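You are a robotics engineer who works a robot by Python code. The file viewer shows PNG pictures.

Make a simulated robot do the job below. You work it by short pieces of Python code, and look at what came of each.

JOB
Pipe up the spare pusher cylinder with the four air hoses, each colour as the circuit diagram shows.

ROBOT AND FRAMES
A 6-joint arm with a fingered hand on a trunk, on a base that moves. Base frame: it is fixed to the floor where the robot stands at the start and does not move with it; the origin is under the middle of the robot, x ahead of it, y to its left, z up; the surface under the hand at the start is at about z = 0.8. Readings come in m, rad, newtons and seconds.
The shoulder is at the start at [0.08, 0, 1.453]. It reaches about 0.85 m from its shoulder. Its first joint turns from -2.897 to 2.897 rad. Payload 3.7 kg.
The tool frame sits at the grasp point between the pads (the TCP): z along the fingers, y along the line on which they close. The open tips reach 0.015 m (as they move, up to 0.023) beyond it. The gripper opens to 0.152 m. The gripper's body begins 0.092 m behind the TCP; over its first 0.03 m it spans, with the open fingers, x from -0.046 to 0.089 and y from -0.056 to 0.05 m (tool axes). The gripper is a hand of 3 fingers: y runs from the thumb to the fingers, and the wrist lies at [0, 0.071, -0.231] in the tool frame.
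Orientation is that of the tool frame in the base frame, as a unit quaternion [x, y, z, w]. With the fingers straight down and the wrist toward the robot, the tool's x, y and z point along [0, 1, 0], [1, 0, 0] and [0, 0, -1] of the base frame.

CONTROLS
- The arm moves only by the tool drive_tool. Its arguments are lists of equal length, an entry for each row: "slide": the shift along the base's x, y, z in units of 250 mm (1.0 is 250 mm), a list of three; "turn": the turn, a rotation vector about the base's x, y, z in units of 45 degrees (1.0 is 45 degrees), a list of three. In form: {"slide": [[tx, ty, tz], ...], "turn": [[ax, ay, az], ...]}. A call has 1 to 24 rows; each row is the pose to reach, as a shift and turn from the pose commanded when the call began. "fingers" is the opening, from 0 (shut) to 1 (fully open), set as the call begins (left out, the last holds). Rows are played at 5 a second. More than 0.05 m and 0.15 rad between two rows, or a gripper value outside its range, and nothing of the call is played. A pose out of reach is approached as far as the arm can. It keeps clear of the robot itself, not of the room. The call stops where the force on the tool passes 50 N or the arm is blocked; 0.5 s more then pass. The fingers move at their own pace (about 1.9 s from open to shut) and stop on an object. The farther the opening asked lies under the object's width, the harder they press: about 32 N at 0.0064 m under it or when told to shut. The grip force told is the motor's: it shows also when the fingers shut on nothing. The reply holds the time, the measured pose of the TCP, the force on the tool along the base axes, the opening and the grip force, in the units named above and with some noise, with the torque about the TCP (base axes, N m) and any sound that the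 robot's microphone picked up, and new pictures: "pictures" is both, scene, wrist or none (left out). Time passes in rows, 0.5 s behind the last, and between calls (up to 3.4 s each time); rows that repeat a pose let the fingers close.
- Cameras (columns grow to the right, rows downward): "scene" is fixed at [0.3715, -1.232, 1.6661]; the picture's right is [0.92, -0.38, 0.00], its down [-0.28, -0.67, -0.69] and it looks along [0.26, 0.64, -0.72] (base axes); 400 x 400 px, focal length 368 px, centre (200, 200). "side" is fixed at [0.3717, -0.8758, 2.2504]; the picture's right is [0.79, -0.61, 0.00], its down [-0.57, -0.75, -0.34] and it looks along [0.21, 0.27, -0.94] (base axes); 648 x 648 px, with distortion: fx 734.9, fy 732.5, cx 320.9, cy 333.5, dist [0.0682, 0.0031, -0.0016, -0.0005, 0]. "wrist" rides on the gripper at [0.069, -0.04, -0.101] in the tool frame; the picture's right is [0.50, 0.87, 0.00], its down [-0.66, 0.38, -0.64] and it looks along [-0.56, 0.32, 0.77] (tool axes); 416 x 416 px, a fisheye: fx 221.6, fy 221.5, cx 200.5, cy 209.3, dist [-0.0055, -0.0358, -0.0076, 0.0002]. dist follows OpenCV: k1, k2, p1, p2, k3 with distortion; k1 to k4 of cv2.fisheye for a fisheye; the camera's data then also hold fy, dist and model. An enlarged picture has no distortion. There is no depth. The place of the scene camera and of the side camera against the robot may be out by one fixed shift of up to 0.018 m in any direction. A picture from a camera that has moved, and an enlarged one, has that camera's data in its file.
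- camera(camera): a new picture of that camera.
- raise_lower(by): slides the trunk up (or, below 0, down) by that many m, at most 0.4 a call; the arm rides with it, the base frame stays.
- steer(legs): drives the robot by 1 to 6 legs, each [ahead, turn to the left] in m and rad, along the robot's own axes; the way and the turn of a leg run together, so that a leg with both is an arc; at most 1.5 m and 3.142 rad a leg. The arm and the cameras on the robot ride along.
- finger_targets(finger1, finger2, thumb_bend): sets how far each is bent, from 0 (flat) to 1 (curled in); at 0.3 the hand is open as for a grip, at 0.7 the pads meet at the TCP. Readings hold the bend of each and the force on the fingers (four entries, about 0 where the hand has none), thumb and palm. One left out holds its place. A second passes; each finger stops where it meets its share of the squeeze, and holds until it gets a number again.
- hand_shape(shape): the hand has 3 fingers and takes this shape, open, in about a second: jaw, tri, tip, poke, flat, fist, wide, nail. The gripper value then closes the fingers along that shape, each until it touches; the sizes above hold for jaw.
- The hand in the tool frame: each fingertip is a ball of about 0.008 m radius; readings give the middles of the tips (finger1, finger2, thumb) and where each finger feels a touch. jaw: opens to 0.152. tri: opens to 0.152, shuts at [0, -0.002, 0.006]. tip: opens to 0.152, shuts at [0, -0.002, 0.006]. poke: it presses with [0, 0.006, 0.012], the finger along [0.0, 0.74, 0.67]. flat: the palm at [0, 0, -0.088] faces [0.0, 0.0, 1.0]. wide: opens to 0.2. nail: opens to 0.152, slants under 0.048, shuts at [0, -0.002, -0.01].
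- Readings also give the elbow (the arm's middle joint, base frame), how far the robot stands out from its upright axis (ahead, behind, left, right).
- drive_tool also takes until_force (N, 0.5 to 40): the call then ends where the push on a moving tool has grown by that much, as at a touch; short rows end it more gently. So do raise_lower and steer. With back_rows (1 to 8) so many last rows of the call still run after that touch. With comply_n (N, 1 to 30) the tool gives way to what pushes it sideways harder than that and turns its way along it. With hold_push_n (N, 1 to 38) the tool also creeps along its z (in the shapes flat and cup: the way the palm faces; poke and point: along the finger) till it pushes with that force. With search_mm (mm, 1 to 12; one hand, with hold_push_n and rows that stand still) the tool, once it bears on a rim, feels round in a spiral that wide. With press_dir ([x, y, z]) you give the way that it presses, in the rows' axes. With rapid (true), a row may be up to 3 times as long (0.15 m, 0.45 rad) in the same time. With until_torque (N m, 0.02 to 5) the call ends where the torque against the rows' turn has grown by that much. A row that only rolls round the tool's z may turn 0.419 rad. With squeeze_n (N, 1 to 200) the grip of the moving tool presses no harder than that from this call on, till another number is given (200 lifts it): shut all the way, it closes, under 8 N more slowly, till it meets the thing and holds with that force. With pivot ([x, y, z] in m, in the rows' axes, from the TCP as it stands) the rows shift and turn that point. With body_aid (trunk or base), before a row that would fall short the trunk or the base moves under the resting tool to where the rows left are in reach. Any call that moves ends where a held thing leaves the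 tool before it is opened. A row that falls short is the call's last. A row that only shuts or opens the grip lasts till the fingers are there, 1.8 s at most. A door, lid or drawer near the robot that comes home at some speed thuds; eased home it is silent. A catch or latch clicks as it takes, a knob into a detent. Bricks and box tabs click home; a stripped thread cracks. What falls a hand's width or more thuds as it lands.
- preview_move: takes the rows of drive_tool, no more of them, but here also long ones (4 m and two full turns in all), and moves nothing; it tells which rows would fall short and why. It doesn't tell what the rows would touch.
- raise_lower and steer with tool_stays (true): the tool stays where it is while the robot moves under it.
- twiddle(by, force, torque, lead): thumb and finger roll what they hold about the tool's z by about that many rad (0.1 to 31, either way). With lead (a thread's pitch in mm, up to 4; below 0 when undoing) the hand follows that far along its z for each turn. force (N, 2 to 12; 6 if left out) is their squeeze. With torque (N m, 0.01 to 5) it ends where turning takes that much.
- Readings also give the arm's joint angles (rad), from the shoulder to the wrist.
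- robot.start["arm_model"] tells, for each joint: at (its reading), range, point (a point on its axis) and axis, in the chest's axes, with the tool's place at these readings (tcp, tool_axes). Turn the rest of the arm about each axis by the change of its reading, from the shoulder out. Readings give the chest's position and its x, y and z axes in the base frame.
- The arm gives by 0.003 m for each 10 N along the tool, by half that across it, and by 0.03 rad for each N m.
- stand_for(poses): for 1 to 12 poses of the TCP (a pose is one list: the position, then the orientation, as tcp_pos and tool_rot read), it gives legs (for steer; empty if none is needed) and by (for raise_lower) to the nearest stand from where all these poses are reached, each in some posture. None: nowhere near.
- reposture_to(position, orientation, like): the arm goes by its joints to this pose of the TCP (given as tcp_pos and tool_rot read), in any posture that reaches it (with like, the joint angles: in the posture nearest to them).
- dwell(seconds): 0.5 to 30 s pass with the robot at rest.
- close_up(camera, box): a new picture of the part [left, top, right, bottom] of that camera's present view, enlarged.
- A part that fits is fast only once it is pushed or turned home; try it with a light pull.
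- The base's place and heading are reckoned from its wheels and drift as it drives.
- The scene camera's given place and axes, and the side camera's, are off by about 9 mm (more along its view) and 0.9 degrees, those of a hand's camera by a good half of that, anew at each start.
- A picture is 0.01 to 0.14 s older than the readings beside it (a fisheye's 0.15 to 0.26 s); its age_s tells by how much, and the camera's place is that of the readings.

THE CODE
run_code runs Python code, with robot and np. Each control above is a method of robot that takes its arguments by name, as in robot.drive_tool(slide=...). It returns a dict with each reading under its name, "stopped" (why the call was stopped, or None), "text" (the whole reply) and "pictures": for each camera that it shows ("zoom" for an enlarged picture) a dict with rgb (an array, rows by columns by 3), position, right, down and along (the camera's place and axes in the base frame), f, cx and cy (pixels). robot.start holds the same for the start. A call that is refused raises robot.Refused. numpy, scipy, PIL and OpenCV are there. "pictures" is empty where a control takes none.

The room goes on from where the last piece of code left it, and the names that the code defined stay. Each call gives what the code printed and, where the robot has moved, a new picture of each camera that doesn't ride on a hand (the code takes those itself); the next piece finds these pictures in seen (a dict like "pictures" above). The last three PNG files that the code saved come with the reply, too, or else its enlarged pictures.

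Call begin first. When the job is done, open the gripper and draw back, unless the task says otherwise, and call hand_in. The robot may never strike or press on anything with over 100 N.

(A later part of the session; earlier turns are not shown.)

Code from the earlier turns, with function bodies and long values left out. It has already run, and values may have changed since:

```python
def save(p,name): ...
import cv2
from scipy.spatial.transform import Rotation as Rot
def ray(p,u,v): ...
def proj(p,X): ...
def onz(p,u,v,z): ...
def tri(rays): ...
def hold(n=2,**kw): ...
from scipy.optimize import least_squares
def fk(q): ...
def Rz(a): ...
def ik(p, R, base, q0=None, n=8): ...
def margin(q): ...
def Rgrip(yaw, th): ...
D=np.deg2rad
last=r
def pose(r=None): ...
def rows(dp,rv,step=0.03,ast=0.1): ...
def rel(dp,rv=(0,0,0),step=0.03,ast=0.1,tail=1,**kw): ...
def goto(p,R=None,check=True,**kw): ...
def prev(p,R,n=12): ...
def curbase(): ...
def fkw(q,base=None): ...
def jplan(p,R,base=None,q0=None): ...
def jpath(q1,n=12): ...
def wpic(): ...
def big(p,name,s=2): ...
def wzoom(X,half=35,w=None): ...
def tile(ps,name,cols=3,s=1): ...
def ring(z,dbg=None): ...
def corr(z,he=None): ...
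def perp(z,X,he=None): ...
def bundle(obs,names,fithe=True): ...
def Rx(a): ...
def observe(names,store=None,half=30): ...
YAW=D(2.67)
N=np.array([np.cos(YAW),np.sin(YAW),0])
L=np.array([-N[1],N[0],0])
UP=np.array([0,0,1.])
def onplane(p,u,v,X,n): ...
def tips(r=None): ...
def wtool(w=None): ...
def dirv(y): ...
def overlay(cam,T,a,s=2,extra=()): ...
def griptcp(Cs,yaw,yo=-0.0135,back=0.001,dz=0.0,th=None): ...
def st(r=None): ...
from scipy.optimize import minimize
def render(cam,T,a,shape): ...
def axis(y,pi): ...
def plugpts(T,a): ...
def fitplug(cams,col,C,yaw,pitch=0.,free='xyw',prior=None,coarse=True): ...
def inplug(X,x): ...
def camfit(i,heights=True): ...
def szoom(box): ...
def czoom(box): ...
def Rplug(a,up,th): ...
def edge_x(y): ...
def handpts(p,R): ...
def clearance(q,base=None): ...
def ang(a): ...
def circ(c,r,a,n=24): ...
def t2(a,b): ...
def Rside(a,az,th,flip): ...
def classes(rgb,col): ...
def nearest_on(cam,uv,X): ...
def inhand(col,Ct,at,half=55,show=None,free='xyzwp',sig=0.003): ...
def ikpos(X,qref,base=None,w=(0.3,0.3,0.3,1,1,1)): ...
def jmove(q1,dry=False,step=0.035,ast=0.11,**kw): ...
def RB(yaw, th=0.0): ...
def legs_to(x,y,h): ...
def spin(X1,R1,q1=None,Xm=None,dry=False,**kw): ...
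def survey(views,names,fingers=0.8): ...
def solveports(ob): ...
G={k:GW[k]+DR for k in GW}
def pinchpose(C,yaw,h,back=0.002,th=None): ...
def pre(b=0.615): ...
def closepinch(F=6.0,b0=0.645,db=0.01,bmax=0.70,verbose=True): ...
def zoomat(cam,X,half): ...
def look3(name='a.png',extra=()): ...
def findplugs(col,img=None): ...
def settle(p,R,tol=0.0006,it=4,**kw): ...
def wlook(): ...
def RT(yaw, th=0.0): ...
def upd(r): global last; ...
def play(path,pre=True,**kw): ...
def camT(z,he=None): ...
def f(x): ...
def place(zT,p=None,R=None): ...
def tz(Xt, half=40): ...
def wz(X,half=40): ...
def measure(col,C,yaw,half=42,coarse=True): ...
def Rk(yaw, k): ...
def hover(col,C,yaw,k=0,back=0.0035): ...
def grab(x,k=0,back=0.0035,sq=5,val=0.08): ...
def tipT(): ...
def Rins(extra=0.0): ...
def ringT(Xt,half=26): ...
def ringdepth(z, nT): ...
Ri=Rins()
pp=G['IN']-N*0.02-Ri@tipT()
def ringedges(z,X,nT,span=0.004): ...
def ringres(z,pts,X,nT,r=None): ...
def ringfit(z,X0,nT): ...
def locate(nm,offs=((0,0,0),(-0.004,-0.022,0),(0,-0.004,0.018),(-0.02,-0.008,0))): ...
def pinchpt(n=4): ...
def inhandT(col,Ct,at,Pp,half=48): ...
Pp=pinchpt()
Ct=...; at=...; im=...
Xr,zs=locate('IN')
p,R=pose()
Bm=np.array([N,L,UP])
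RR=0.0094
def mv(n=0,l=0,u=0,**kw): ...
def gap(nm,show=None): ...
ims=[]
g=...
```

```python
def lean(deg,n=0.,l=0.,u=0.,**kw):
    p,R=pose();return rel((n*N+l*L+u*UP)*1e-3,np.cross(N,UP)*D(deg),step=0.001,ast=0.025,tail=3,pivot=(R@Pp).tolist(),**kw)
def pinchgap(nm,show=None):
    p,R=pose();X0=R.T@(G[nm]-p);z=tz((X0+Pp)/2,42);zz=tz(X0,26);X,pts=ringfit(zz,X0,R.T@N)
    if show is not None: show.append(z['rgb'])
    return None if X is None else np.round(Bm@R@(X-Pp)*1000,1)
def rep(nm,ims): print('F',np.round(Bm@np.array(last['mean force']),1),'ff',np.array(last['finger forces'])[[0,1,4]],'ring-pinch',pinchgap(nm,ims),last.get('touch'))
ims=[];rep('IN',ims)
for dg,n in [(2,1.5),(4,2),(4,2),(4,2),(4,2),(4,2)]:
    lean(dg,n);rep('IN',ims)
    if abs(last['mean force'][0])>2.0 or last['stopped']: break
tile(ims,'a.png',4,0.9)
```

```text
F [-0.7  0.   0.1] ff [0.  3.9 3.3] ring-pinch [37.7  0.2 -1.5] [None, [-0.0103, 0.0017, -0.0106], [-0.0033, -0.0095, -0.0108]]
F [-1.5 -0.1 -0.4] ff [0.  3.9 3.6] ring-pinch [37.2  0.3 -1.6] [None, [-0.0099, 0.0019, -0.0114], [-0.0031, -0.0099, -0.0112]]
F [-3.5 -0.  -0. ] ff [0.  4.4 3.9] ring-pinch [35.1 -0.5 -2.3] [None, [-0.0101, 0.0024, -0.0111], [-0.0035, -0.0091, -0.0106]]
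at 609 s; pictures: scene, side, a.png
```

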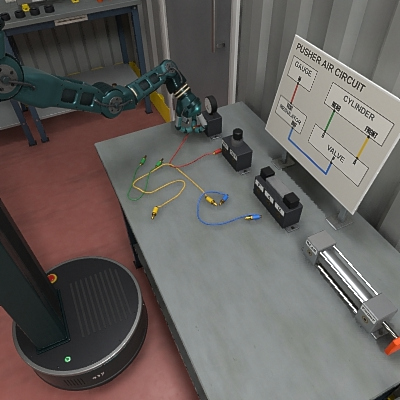

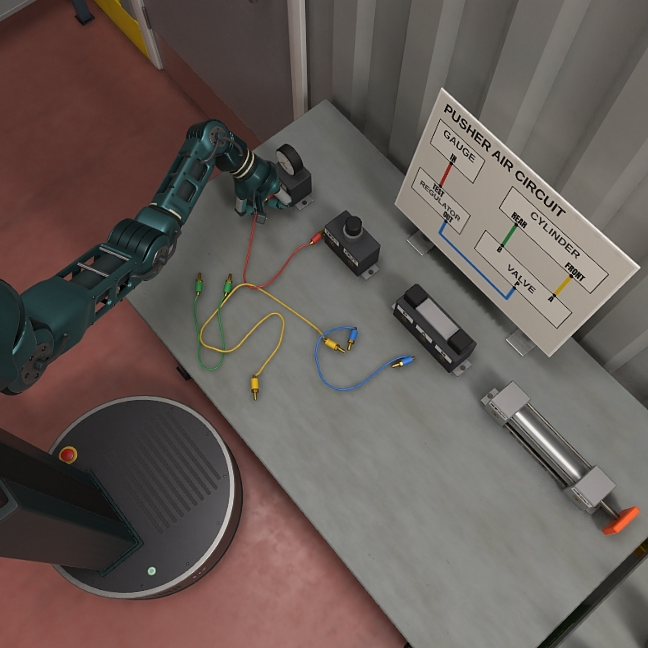

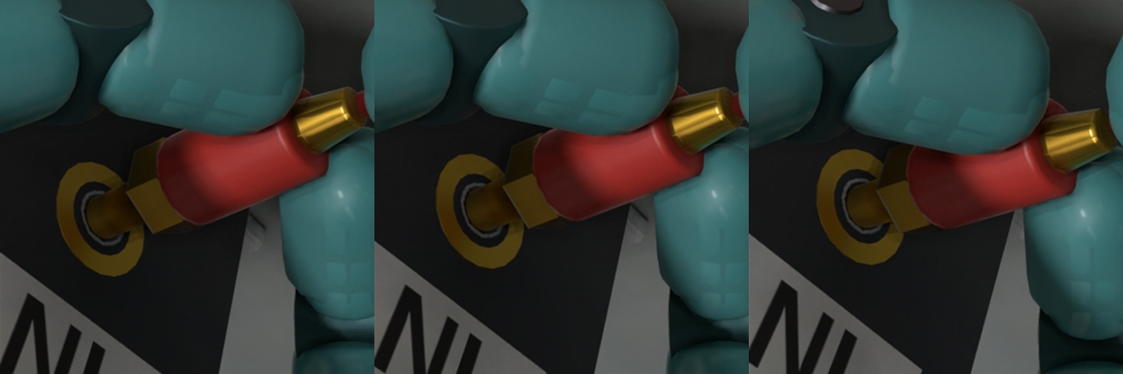

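```python
def plugstate(nm,col,ims=None):
    # plug pose against the port from one wrist picture: depth of the stem, lateral error at the face, axis (N,L,UP)
    global Ct,at
    p,R=pose();X0=R.T@(G[nm]-p);nT=R.T@N;X,pts=ringfit(tz(X0,26),X0,nT)
    if X is None: X=X0
    v=tz((X+Pp)/2+ (Pp-X)*0.1,46);sl,br,wt=classes(v['rgb'],col)
    m=np.ones(wt.shape,np.uint8);cv2.fillConvexPoly(m,np.round(proj(v,circ(X,RR+0.0006,nT))).astype(np.int32),0);v['mask']=m
    a0=X-Pp;a0/=np.linalg.norm(a0);C0=Pp+a0*((Ct-Pp)@at)
    def prior(x):
        a=axis(x[3],x[4]);d=Pp-x[:3];d=d-a*(d@a);d2=X-x[:3];d2=d2-a*(d2@a);return float(((d/0.0007)**2).sum()+((d2/0.001)**2).sum())
    x,T,a=fitplug([v],col,C0,*ang(a0),free='xyzwp',prior=prior);Ct,at=x[:3],a
    if ims is not None: ims.append(overlay(v,T,a,1.0,[X]))
    dep=(T-X)@nT;e=T-a*dep/(a@nT)-X
    print('  depth %.1f'%(dep*1000),'err at face',np.round(Bm@R@e*1000,1)[1:],'axis deg',np.round(np.rad2deg(Bm@R@a),1)[1:],'pinch s %.1f'%((T-Pp)@a*1000),'ring-pinch',np.round(Bm@R@(X-Pp)*1000,1),'F',np.round(Bm@np.array(last.get('mean force',last['ft_force'])),1),'ff',np.array(last['finger forces'])[[0,1,4]])
    return dep*1000,Bm@R@(X-Pp)*1000
_classes=classes
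def fitplug(cams,col,C,yaw,pitch=0.,free='xyw',prior=None,coarse=True):
    cl=[list(classes(c['rgb'],col)) for c in cams]
    for c,k in zip(cams,cl):
        if 'mask' in c: k[2]=k[2]*c['mask']
    x0=np.r_[C,yaw,pitch];idx=['xyzwp'.index(k) for k in free];sc=np.array([0.001,0.001,0.001,0.04,0.04])
    ks=[(c['f']/((np.array(C)-c['position'])@c['along'])*0.001)**2 for c in cams]
    def unpack(v):
        x=x0.copy();x[idx]+=v*sc[idx];a=axis(x[3],x[4]);return x,x[:3]+a*0.0332,a
    def cost(v,bl):
        x,T,a=unpack(v);e=0
        for c,k,(sl,br,wt) in zip(cams,ks,cl):
            ms,mb=render(c,T,a,sl.shape);u=np.clip(sl+br,0,1)
            ds=[(ms+mb-u)*wt]+([] if col=='yellow' else [(ms-sl)*wt*0.7,(mb-br)*wt*0.7])
            for d in ds:
                if bl>2: d=cv2.GaussianBlur(cv2.resize(d,None,fx=0.25,fy=0.25,interpolation=cv2.INTER_AREA),(0,0),bl/4)*4
                else: d=cv2.GaussianBlur(d,(0,0),bl)
                e+=float((d*d).sum())/k
        return e+(prior(x) if prior else 0)
    v=np.zeros(len(idx))
    for bl,s_ in ([(14,4.)] if coarse else [])+[(2,1.),(1.5,0.7)]:
        v=minimize(cost,v,args=(bl,),method='Nelder-Mead',options=dict(initial_simplex=np.vstack([v,v+np.eye(len(idx))*s_]),xatol=0.03,fatol=0.02,maxfev=120*len(idx))).x
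    x,T,a=unpack(v);return x,T,a
ims=[];plugstate('IN','red',ims)
for l,u in [(0,-1.5),(0,-1.5),(1.5,0),(-3,0)]:
    mv(0,l,u,step=0.001,tail=3);plugstate('IN','red',ims)
    if last['mean force'][0]>-1.2: break
tile(ims,'a.png',3,1.2)
```

```text
depth 5.6 err at face [-0.2 -0.6] axis deg [-0.2 -3.8] pinch s 40.8 ring-pinch [35.1 -0.5 -2.3] F [-3.5 -0.  -0. ] ff [0.  4.4 3.9]
  depth 5.6 err at face [-0.3 -0.7] axis deg [ 0.  -2.2] pinch s 40.9 ring-pinch [35.2 -0.2 -1.3] F [-3.2 -0.1 -0.1] ff [0.1 4.4 4.1]
  depth 5.8 err at face [ 0.1 -0.9] axis deg [-0.2  0.9] pinch s 40.7 ring-pinch [35.  -0.8  0.9] F [-3.8 -0.5 -0.2] ff [0.  4.4 4.2]
  depth 5.9 err at face [ 0.2 -1.1] axis deg [-1.1  2.4] pinch s 40.8 ring-pinch [34.8 -1.3  2. ] F [-3.8 -0.4  0.2] ff [0.  4.4 4.4]
  depth 6.3 err at face [ 0.1 -0.9] axis deg [2.4 1. ] pinch s 40.8 ring-pinch [34.6  0.7  0.8] F [-4.2  0.5  0.1] ff [0.  4.9 4. ]
at 614 s; pictures: scene, side, a.png
```

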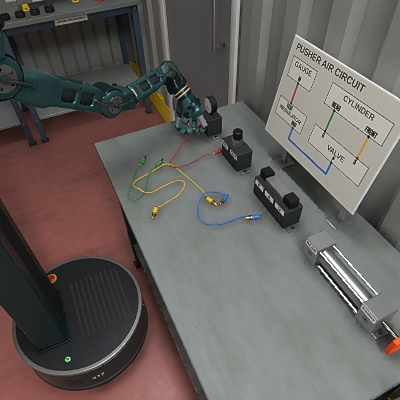

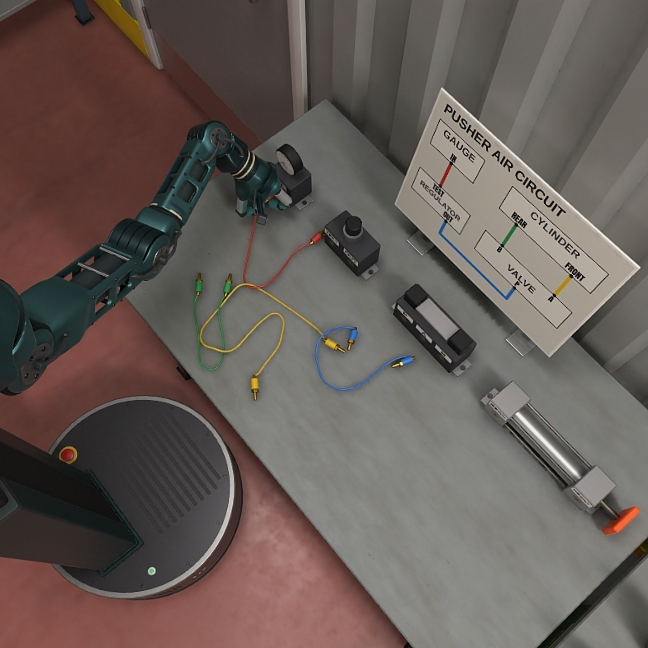

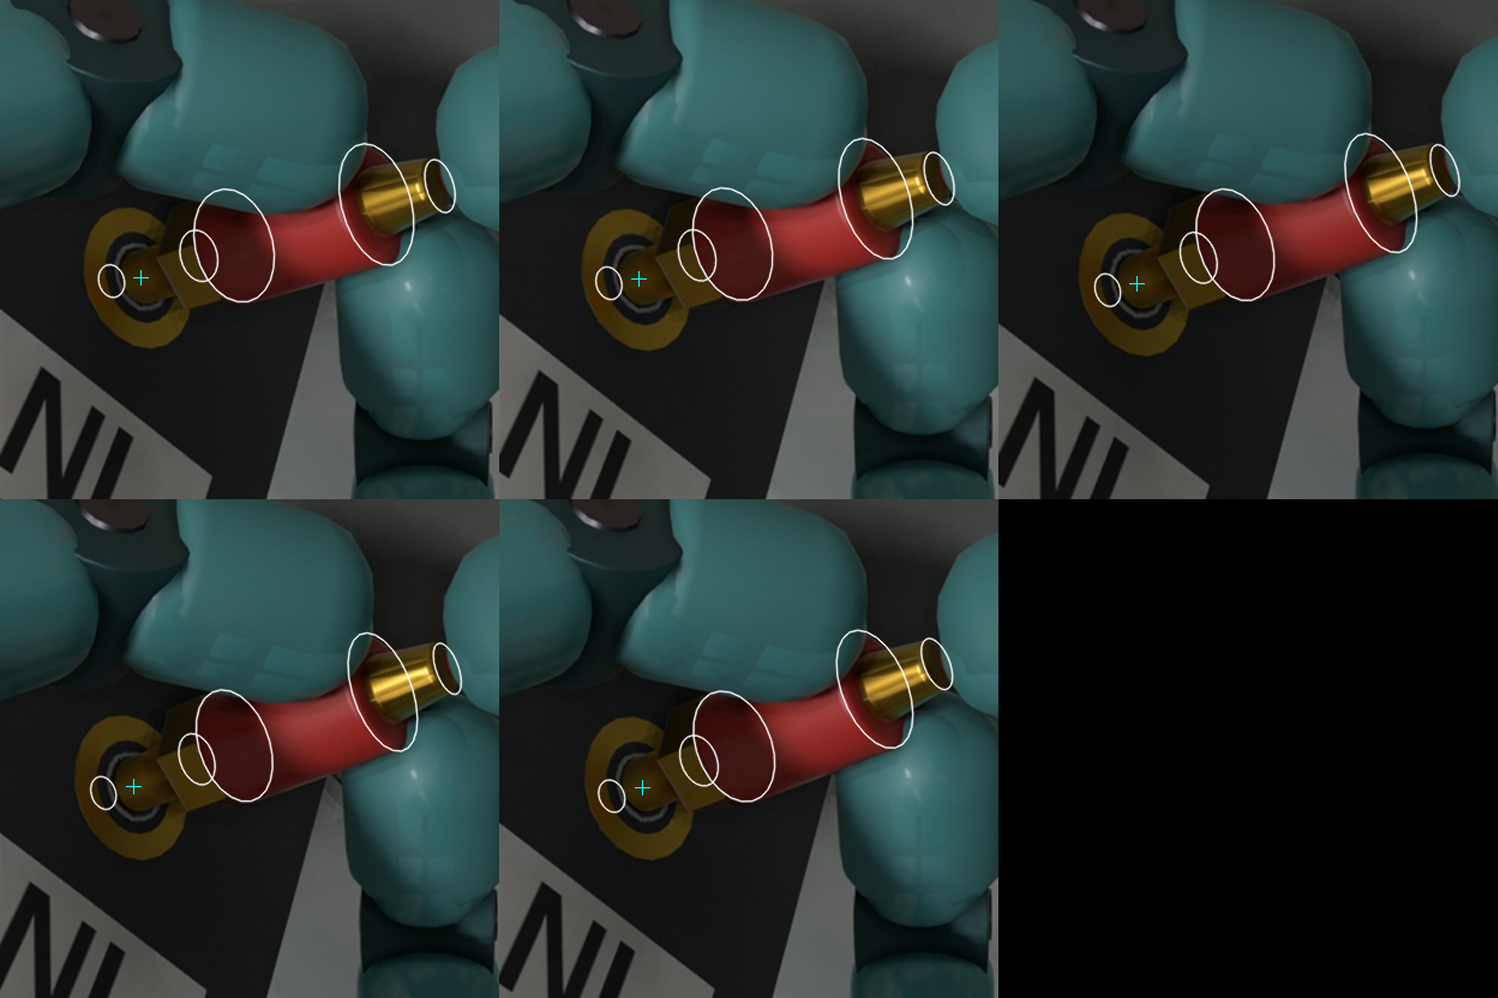

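```python
ims=[]
plugstate('IN','red',ims)
w=wpic()
ims.append(w['rgb'])
p,R=pose()
ims.append(zoomat('scene',p+np.array([0.02,0,0.03]),40)['rgb'] if True else None)
ims.append(zoomat('side',p+np.array([0.02,0,0.03]),70)['rgb'])
tile(ims,'a.png',cols=2)
print(np.round(Bm@R,3),Pp)
```

```text
depth 6.2 err at face [-0.  -0.9] axis deg [2.1 1. ] pinch s 40.8 ring-pinch [34.5  0.7  0.8] F [-4.2  0.5  0.1] ff [0.  4.9 4. ]
[[-0.868 -0.476  0.142]
 [-0.481  0.877 -0.002]
 [-0.123 -0.07  -0.99 ]] [-0.0064 -0.0043 -0.0109]
at 614 s; pictures: a.png
```

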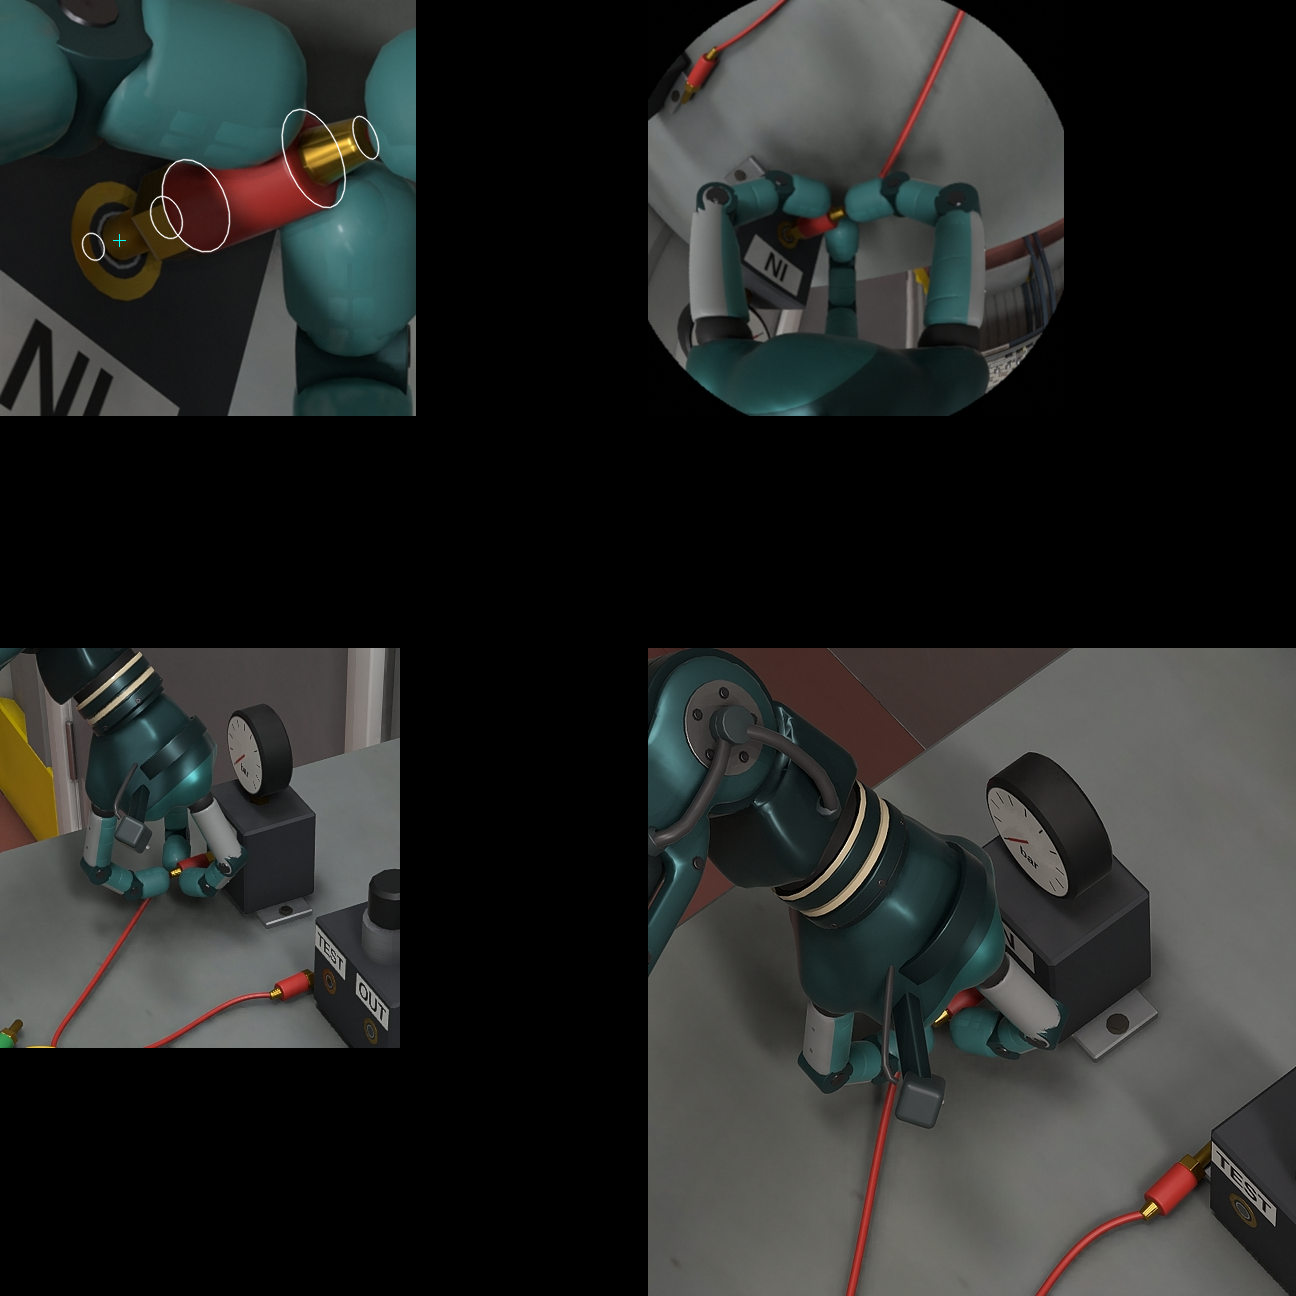

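```python
ims=[]
lean(6);plugstate('IN','red',ims)
upd(hold(3,fingers=0.07,squeeze_n=8));st();plugstate('IN','red',ims)
for i in range(2):
    mv(1.5,step=0.0005,tail=3);plugstate('IN','red',ims)
tile(ims,'a.png',cols=2)
```

```text
depth 6.3 err at face [-0.6 -0.7] axis deg [1.8 2.3] pinch s 41.0 ring-pinch [34.7  1.2  1.4] F [-1.6  0.3  0. ] ff [0.  4.9 3.7]
p [0.7798, -0.1708, 0.8264] F [-1.47, 0.41, 0.11] T [0.0, -0.03, 0.01] grip 8.2 bend [0.75, 0.73, 0.58] ff [0.3, 7.7, 0.0, 0.0, 7.6, 0.1] 
  tips [[0.0093, 0.0049, -0.0129], [-0.0121, 0.0075, -0.0101], [0.0005, -0.015, -0.0111]] touch [None, [-0.0092, 0.0023, -0.0111], [-0.0025, -0.0106, -0.0107]]
  depth 6.2 err at face [-0.5 -0.7] axis deg [2.2 2.3] pinch s 40.9 ring-pinch [34.6  1.2  1.3] F [-1.4  0.5  0.1] ff [0.3 7.7 7.6]
  depth 6.2 err at face [-0.5 -0.7] axis deg [2.  1.8] pinch s 40.5 ring-pinch [34.3  0.9  1. ] F [-4.9 -0.3 -0.3] ff [1.2 8.  8.2]
  depth 7.9 err at face [-0.6 -0.5] axis deg [1.1 2.8] pinch s 40.4 ring-pinch [32.5  0.6  1.3] F [-4.7  0.2  0. ] ff [1.2 8.5 8.6]
at 619 s; pictures: scene, side, a.png
```

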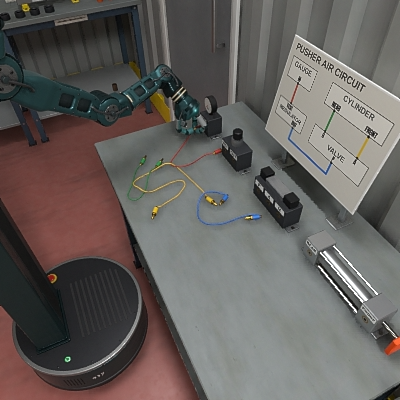

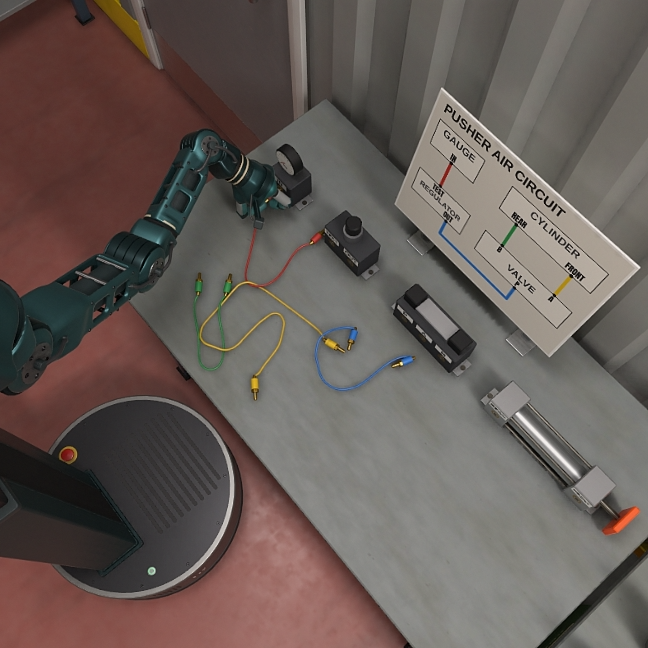

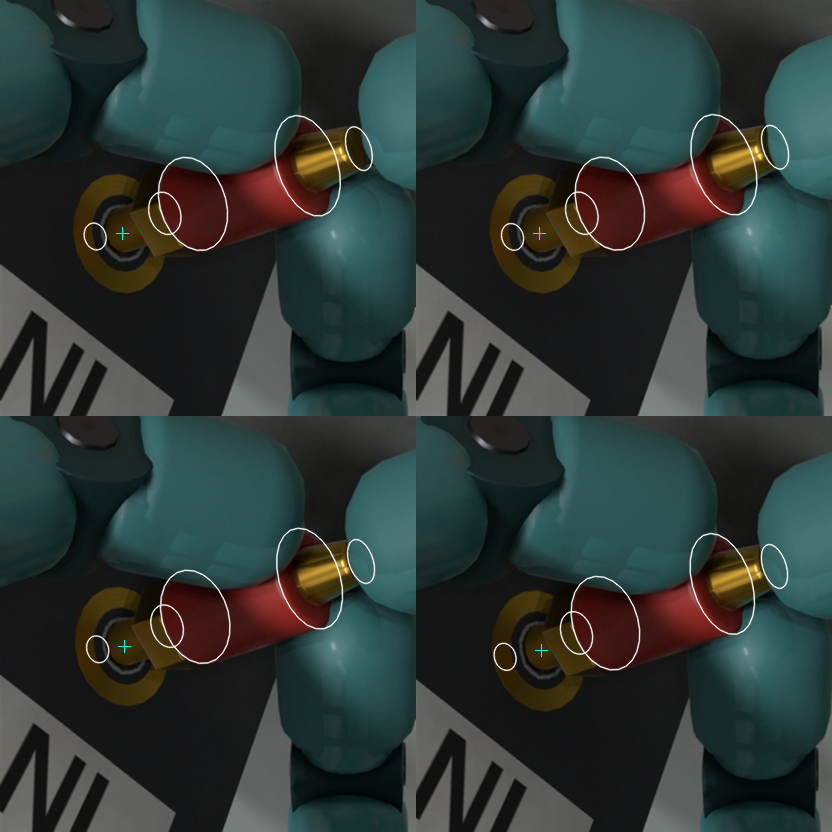

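```python
ims=[]
lean(5,u=0.5);plugstate('IN','red',ims)
for i in range(3):
    mv(1.5,step=0.0005,tail=3);plugstate('IN','red',ims)
st()
tile(ims,'a.png',cols=2)
```

```text
depth 8.6 err at face [-0.7 -0.3] axis deg [2.  2.6] pinch s 40.5 ring-pinch [31.9  1.   0.8] F [-3.4 -0.2 -0.4] ff [1.  7.5 7.7]
  depth 8.8 err at face [-0.7 -0.4] axis deg [2.1 2.1] pinch s 40.4 ring-pinch [31.6  1.   0.5] F [-3.8  0.  -0.6] ff [1.3 8.3 7.6]
  depth 9.0 err at face [-0.6 -0.4] axis deg [1.3 1.8] pinch s 40.2 ring-pinch [31.2  0.6  0.4] F [-6.7  0.7 -0.2] ff [2.  8.7 8.3]
  depth 9.1 err at face [-0.6 -0.4] axis deg [0.9 2.4] pinch s 39.9 ring-pinch [30.9  0.3  0.8] F [-9.2 -0.1  0.3] ff [2.4 9.1 9.3]
p [0.7857, -0.1694, 0.8256] F [-9.19, -0.57, 0.32] T [0.01, -0.06, -0.01] grip 7.7 bend [0.75, 0.73, 0.58] ff [2.4, 9.1, 0.0, 0.0, 9.3, 0.0] 
  tips [[0.0093, 0.0049, -0.0129], [-0.0121, 0.0075, -0.0101], [0.0001, -0.015, -0.0114]] touch [[0.003, 0.003, -0.0111], [-0.0104, 0.0016, -0.011], [-0.0028, -0.0102, -0.0112]]
at 624 s; pictures: scene, side, a.png
```

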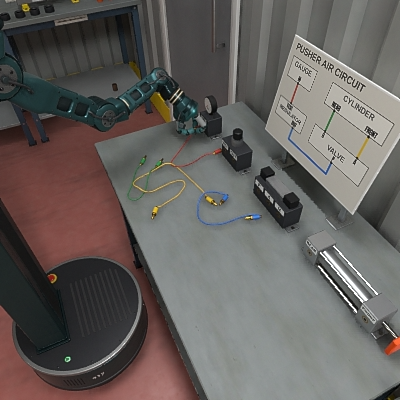

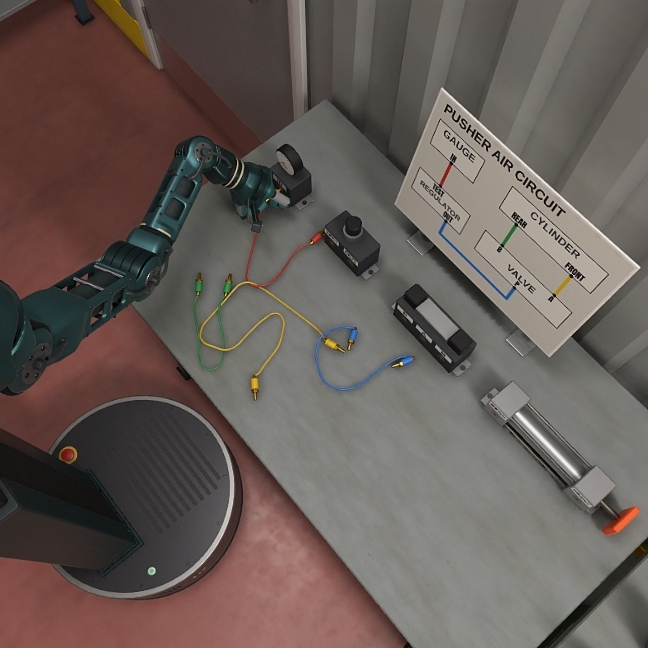

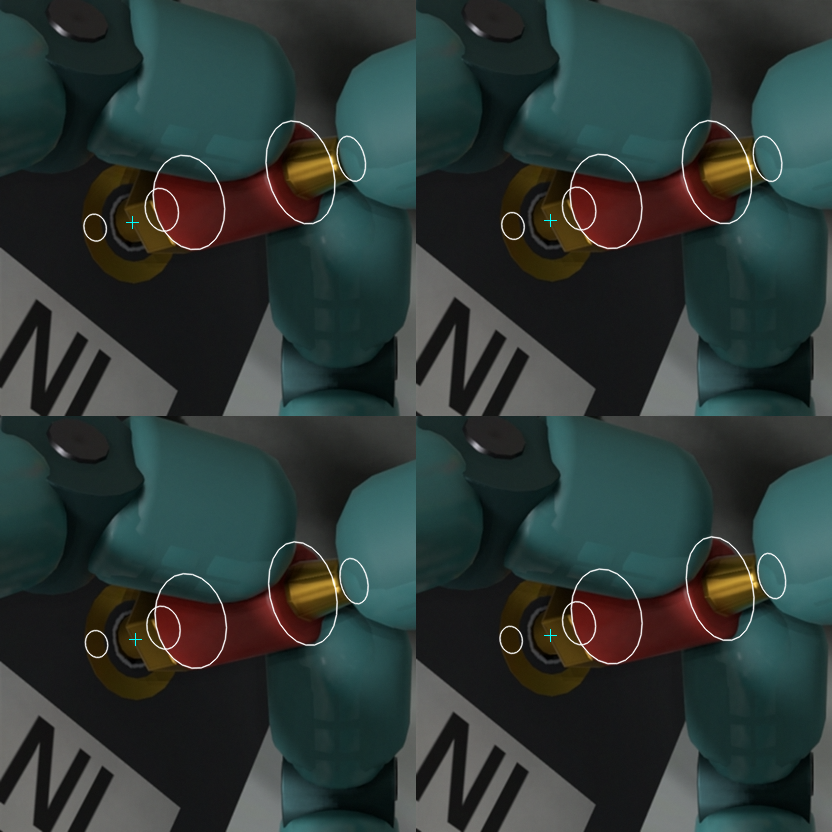

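```python
ims=[]
upd(hold(3,fingers=0.06,squeeze_n=13));plugstate('IN','red',ims)
for i in range(4):
    mv(1.2,step=0.0006,tail=3);d,rp=plugstate('IN','red',ims)
    if abs(last['mean force'][0])>20: break
st()
tile(ims,'a.png',cols=3)
```

```text
depth 9.5 err at face [-0.5 -0.5] axis deg [0.4 2.3] pinch s 40.1 ring-pinch [30.6  0.1  1. ] F [-9.2  0.1 -0.4] ff [ 5.5 14.2 14.5]
  depth 9.7 err at face [-0.6 -0.4] axis deg [0.6 1.9] pinch s 40.1 ring-pinch [30.4  0.3  0.7] F [-11.    0.5  -0.5] ff [ 6.  15.2 14.7]
  depth 10.0 err at face [-0.5 -0.5] axis deg [0.7 2.4] pinch s 40.0 ring-pinch [30.   0.2  1.2] F [-13.    0.3   0.5] ff [ 6.8 15.6 15.1]
  depth 10.3 err at face [-0.3 -0.7] axis deg [1.2 2.5] pinch s 39.7 ring-pinch [29.4  0.3  1.6] F [-15.1   1.3   0.9] ff [ 7.7 16.4 15.6]
  depth 10.3 err at face [-0.2 -0.7] axis deg [1.  2.1] pinch s 39.7 ring-pinch [29.4  0.2  1.3] F [-15.7   1.1   0.6] ff [ 7.9 16.4 16.1]
p [0.7868, -0.1698, 0.8251] F [-15.73, 0.36, 0.62] T [0.01, -0.15, 0.0] grip 13.4 bend [0.75, 0.73, 0.58] ff [7.9, 16.4, 0.1, 0.1, 16.1, 0.1] 
  tips [[0.0078, 0.0052, -0.0129], [-0.0121, 0.0075, -0.0101], [0.0001, -0.015, -0.0114]] touch [[0.0028, 0.0024, -0.0118], [-0.0095, 0.0018, -0.0112], [-0.0019, -0.0097, -0.011]]
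at 629 s; pictures: scene, side, a.png
```

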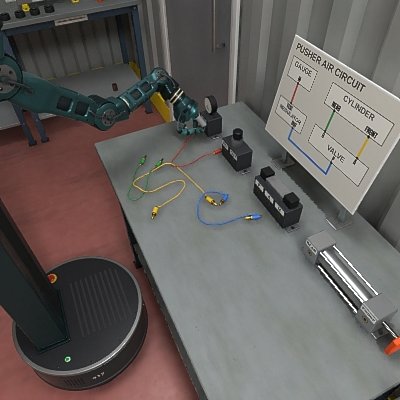

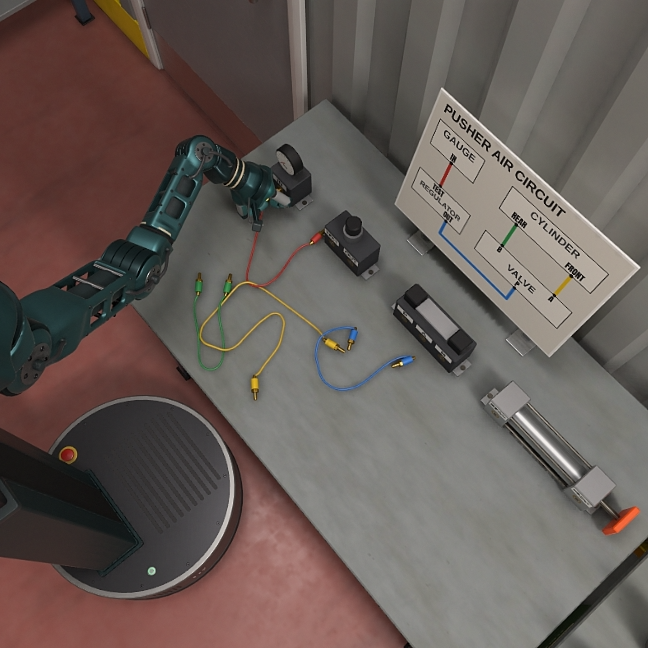

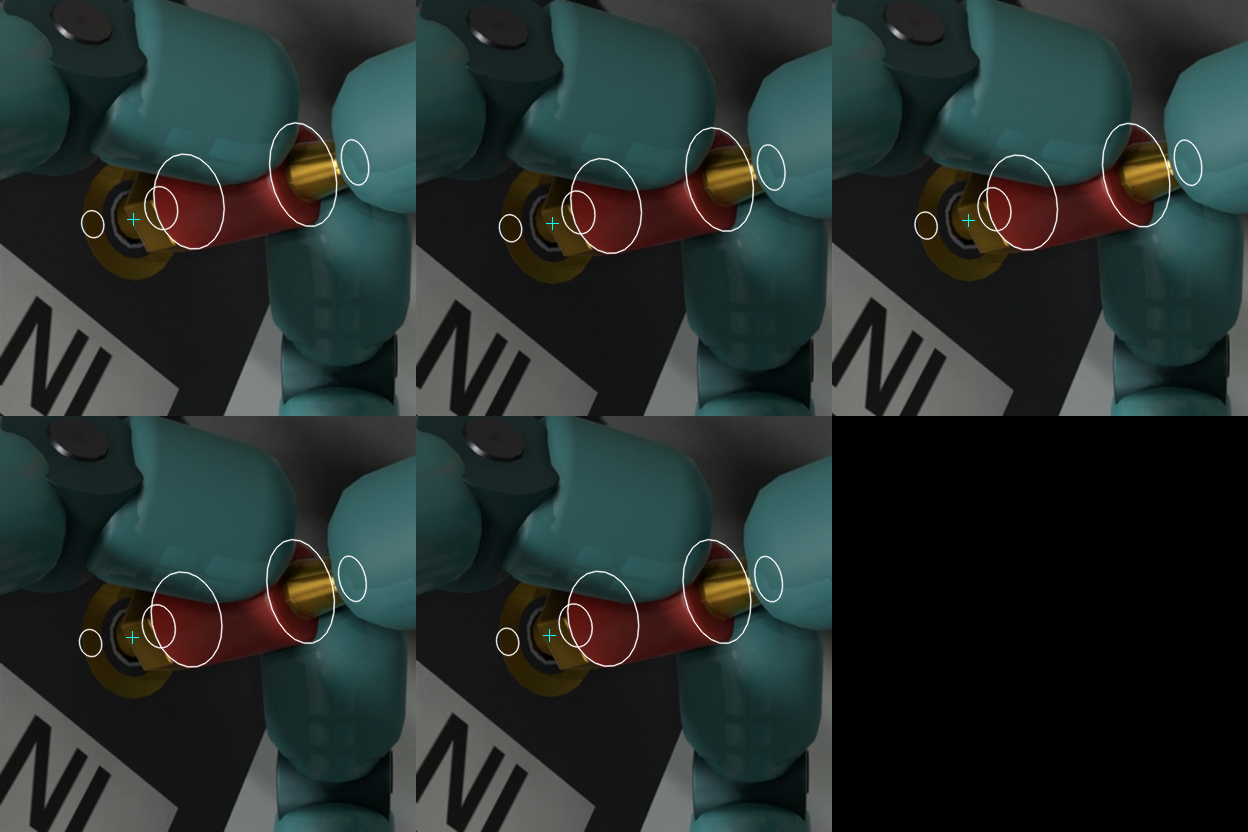

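```python
ims=[]
upd(hold(3,fingers=0.05,squeeze_n=18));plugstate('IN','red',ims)
for i in range(5):
    mv(1.2,step=0.0006,tail=3);d,rp=plugstate('IN','red',ims);print(last['ft_torque'])
    if abs(last['mean force'][0])>27 or d>15: break
st()
tile(ims,'a.png',cols=3)
```

```text
depth 10.5 err at face [-0.1 -0.7] axis deg [0.9 1.9] pinch s 39.7 ring-pinch [29.1  0.   1.3] F [-15.5   0.5   0.4] ff [10.4 20.3 20.5]
  depth 10.6 err at face [-0.1 -0.7] axis deg [1.2 1.3] pinch s 39.6 ring-pinch [29.1  0.3  1. ] F [-17.2   0.9   0.5] ff [10.8 21.  20.8]
[0.0, -0.13, -0.01]
  depth 11.0 err at face [ 0.  -0.8] axis deg [1.6 1.2] pinch s 39.5 ring-pinch [28.5  0.2  1.1] F [-19.7   1.3   0.7] ff [11.6 21.9 20.9]
[-0.04, -0.2, 0.04]
  depth 11.4 err at face [ 0.2 -1. ] axis deg [1.9 0.2] pinch s 39.2 ring-pinch [27.8  0.2  0.9] F [-20.    1.2   1.4] ff [12.1 22.1 21.5]
[-0.02, -0.26, 0.01]
  >> heard: snap
  depth 14.1 err at face [ 1.2 -1.8] axis deg [ 4.9 -3.4] pinch s 38.4 ring-pinch [24.1  0.   0.5] F [-14.5   0.6   0.9] ff [11.5 20.6 20.7]
[0.0, -0.13, -0.02]
  depth 14.0 err at face [ 1.2 -1.8] axis deg [ 4.9 -3.4] pinch s 38.2 ring-pinch [24.1  0.1  0.5] F [-18.1   0.8   1.7] ff [12.9 21.3 21. ]
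[0.02, -0.18, -0.02]
p [0.7922, -0.1683, 0.8269] F [-18.09, -0.03, 1.69] T [0.02, -0.18, -0.02] grip 17.7 bend [0.76, 0.73, 0.59] ff [12.9, 21.3, 0.0, 0.0, 21.0, 0.0] 
  tips [[0.0082, 0.0049, -0.014], [-0.0121, 0.0075, -0.0101], [0.0004, -0.0133, -0.0122]] touch [[0.0027, 0.0023, -0.0118], [-0.0094, 0.0024, -0.011], [-0.0025, -0.0099, -0.0109]]
at 636 s; pictures: scene, side, a.png
```

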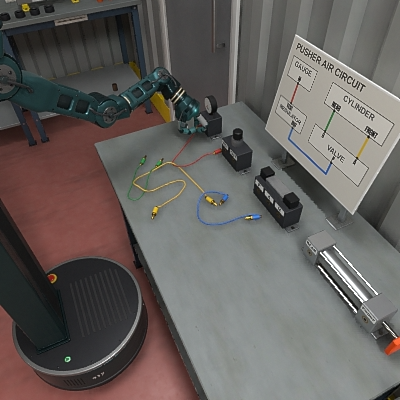

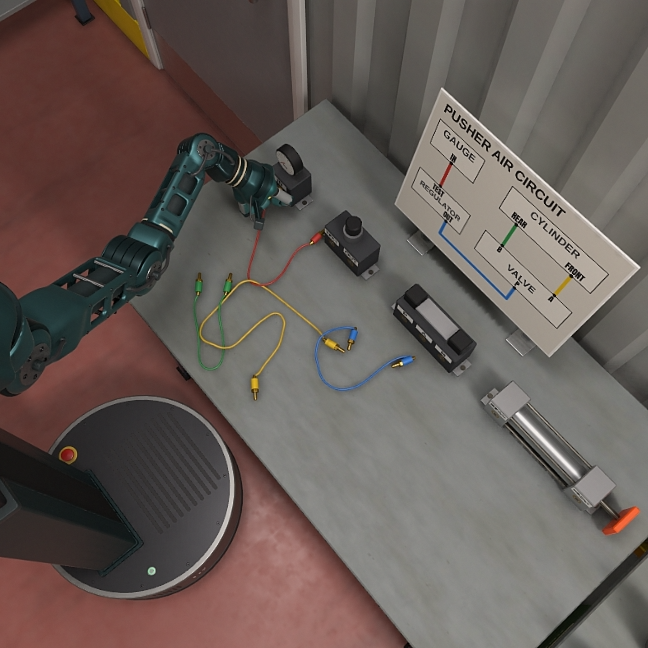

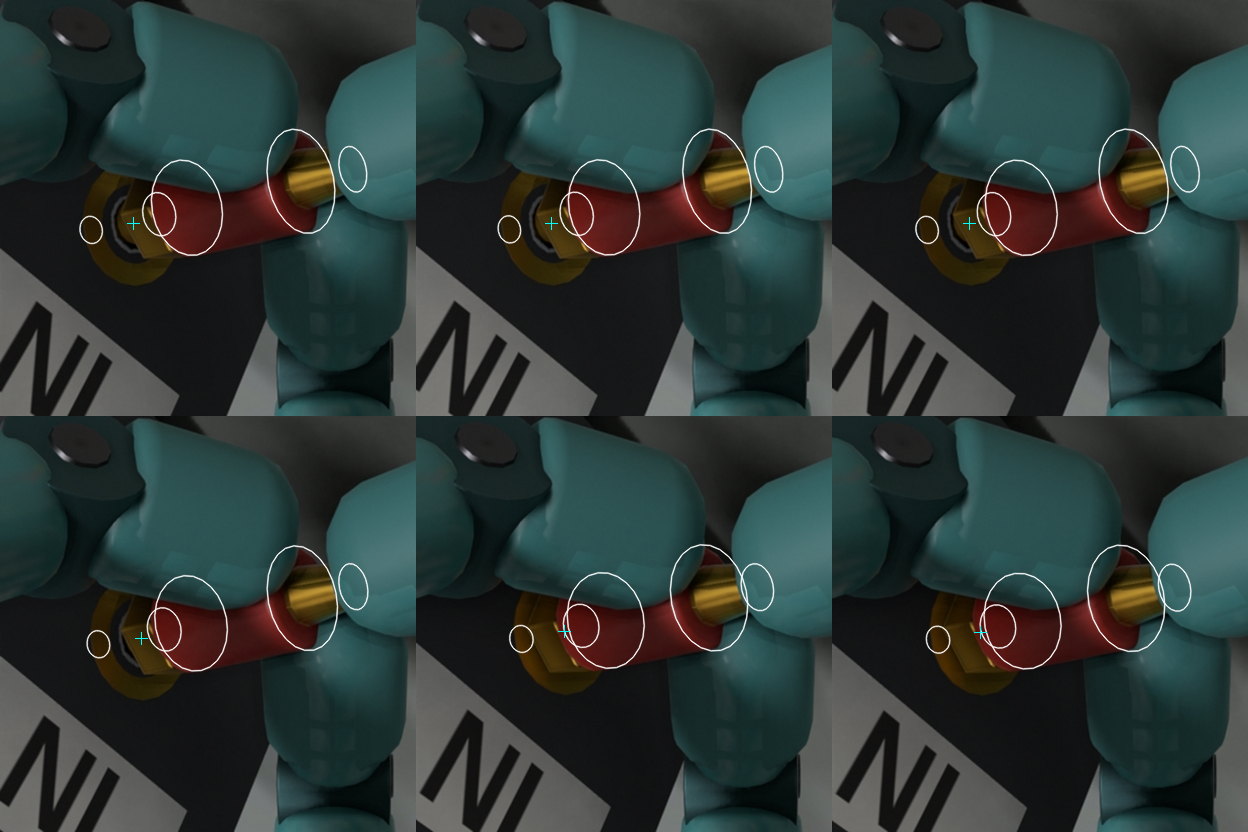

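```python
ims=[]
mv(1.2,step=0.0006,tail=3);plugstate('IN','red',ims)
for i in range(8):
    mv(-2.0,step=0.001,tail=3);F=Bm@np.array(last['mean force']);print(np.round(F,1),last['tcp_pos'],last['finger forces'])
    if F[0]>3.5: break
plugstate('IN','red',ims)
st()
tile(ims,'a.png',cols=3)
```

```text
depth 14.2 err at face [ 1.2 -1.9] axis deg [ 4.6 -3.4] pinch s 38.2 ring-pinch [23.8 -0.   0.7] F [-20.2   1.5   2. ] ff [13.7 22.1 21.2]
[-15.8   1.6   1.8] [0.7922, -0.1683, 0.8269] [12.4, 21.3, 0.1, 0.0, 20.5, 0.0]
[-12.5   0.4   1.5] [0.792, -0.1682, 0.8271] [11.1, 20.2, 0.0, 0.0, 20.4, 0.1]
[-9.7  0.8  0.5] [0.7918, -0.1683, 0.8272] [10.4, 19.6, 0.0, 0.0, 19.6, 0.0]
[-4.4  0.8  0.3] [0.7911, -0.169, 0.8278] [9.6, 18.1, 0.0, 0.0, 18.3, 0.1]
[-2.   0.9  0.5] [0.7909, -0.1692, 0.8281] [9.1, 17.5, 0.0, 0.1, 17.1, 0.0]
[2.6 1.2 1.4] [0.7895, -0.1696, 0.8289] [8.8, 15.8, 0.0, 0.0, 15.9, 0.1]
[5.2 1.3 1.3] [0.7892, -0.1697, 0.8288] [7.4, 15.8, 0.0, 0.0, 15.3, 0.0]
  depth 13.6 err at face [ 0.9 -1.5] axis deg [ 4.8 -3.8] pinch s 40.0 ring-pinch [26.2  0.4 -0.5] F [5.2 1.3 1.3] ff [ 7.4 15.8 15.3]
p [0.7892, -0.1697, 0.8288] F [5.18, 1.54, 1.32] T [-0.03, 0.07, 0.02] grip 17.9 bend [0.76, 0.73, 0.59] ff [7.4, 15.8, 0.0, 0.0, 15.3, 0.0] 
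  tips [[0.0066, 0.0036, -0.0141], [-0.0121, 0.0075, -0.0101], [0.0, -0.0153, -0.0107]] touch [[0.0009, 0.0006, -0.0117], [-0.0098, 0.0019, -0.0103], [-0.0027, -0.0096, -0.0105]]
at 645 s; pictures: scene, side, a.png
```

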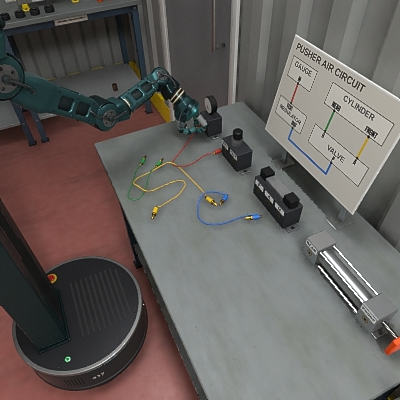

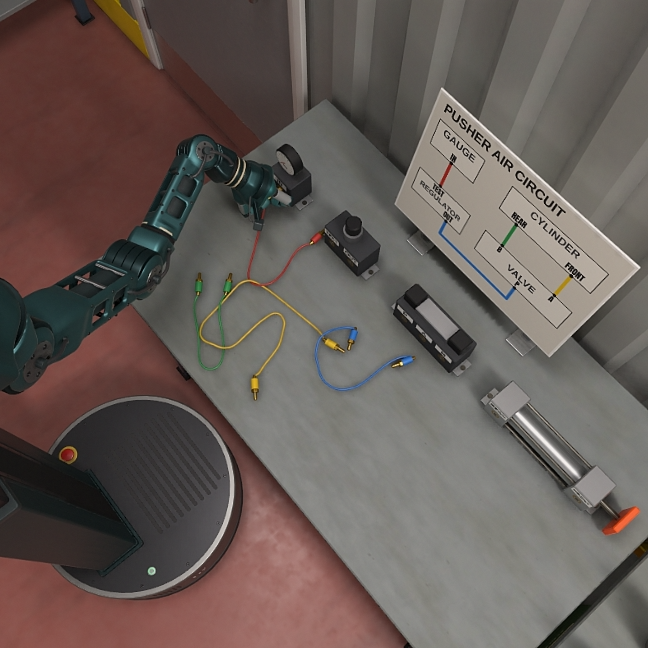

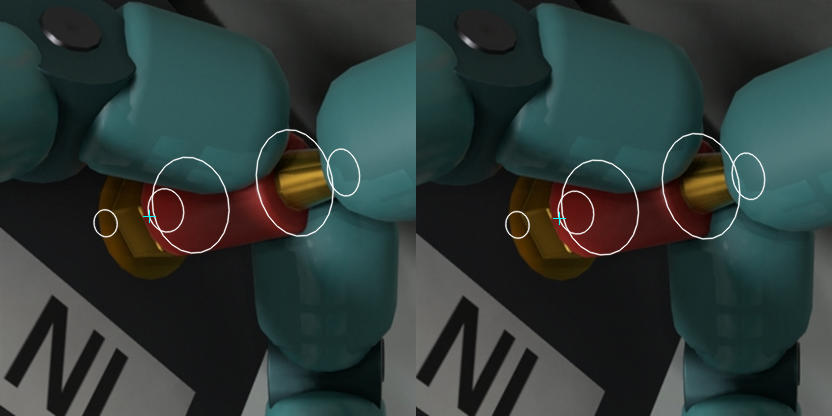

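```python
ims=[]
mv(2.5,step=0.001,tail=2);st()
upd(hold(4,fingers=0.19,squeeze_n=5));st()
mv(-3,0,3,step=0.002,tail=1);st()
mv(-3,0,25,step=0.004,tail=1,until_force=4);st()
mv(-20,0,30,step=0.01,tail=2);st()
p,R=pose();ims.append(tz(R.T@(G['IN']-N*0.02-p),50))
ims.append(wpic())
ims.append(zoomat('scene',G['IN']-N*0.02,25))
ims.append(zoomat('side',G['TEST']-N*0.04+L*0.02,54))
tile(ims,'a.png',cols=2)
```

```text
p [0.7893, -0.1697, 0.8287] F [1.65, 2.19, 2.36] T [0.0, 0.02, 0.04] grip 16.8 bend [0.76, 0.73, 0.59] ff [8.4, 15.9, 0.1, 0.0, 15.5, 0.1] 
  tips [[0.0068, 0.0048, -0.0141], [-0.0121, 0.0075, -0.0101], [0.0, -0.0153, -0.0107]] touch [[0.0024, 0.0006, -0.0115], [-0.01, 0.0018, -0.0098], [-0.0037, -0.0093, -0.0105]]
p [0.79, -0.17, 0.8275] F [1.37, 0.42, 1.4] T [0.0, 0.03, 0.01] grip 0.1 bend [0.68, 0.68, 0.54] ff [0.0, 0.0, 0.0, 0.1, 0.0, 0.0] 
  tips [[0.0201, 0.0105, -0.0103], [-0.0204, 0.0118, -0.0098], [-0.0001, -0.023, -0.0096]] touch None
p [0.7862, -0.1698, 0.8304] F [0.1, 0.2, -0.7] T [0.03, 0.01, 0.0] grip 0.0 bend [0.67, 0.68, 0.54] ff [0.0, 0.0, 0.1, 0.0, 0.0, 0.1] 
  tips [[0.0197, 0.0117, -0.0086], [-0.0204, 0.0118, -0.0098], [-0.0001, -0.023, -0.0096]] touch None
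p [0.7831, -0.1701, 0.8539] F [0.1, -1.1, -0.5] T [-0.03, 0.01, -0.01] grip 0.0 bend [0.68, 0.68, 0.54] ff [0.0, 0.0, 0.0, 0.0, 0.0, 0.0] 
  tips [[0.02, 0.0107, -0.0103], [-0.0204, 0.0118, -0.0098], [-0.0001, -0.023, -0.0096]] touch None
p [0.7623, -0.171, 0.8845] F [-0.2, -0.04, 0.27] T [-0.01, -0.02, 0.0] grip 0.1 bend [0.68, 0.68, 0.54] ff [0.0, 0.0, 0.0, 0.0, 0.1, 0.0] 
  tips [[0.02, 0.0107, -0.0103], [-0.0204, 0.0118, -0.0098], [-0.0001, -0.023, -0.0096]] touch None
at 652 s; pictures: scene, side, a.png
```

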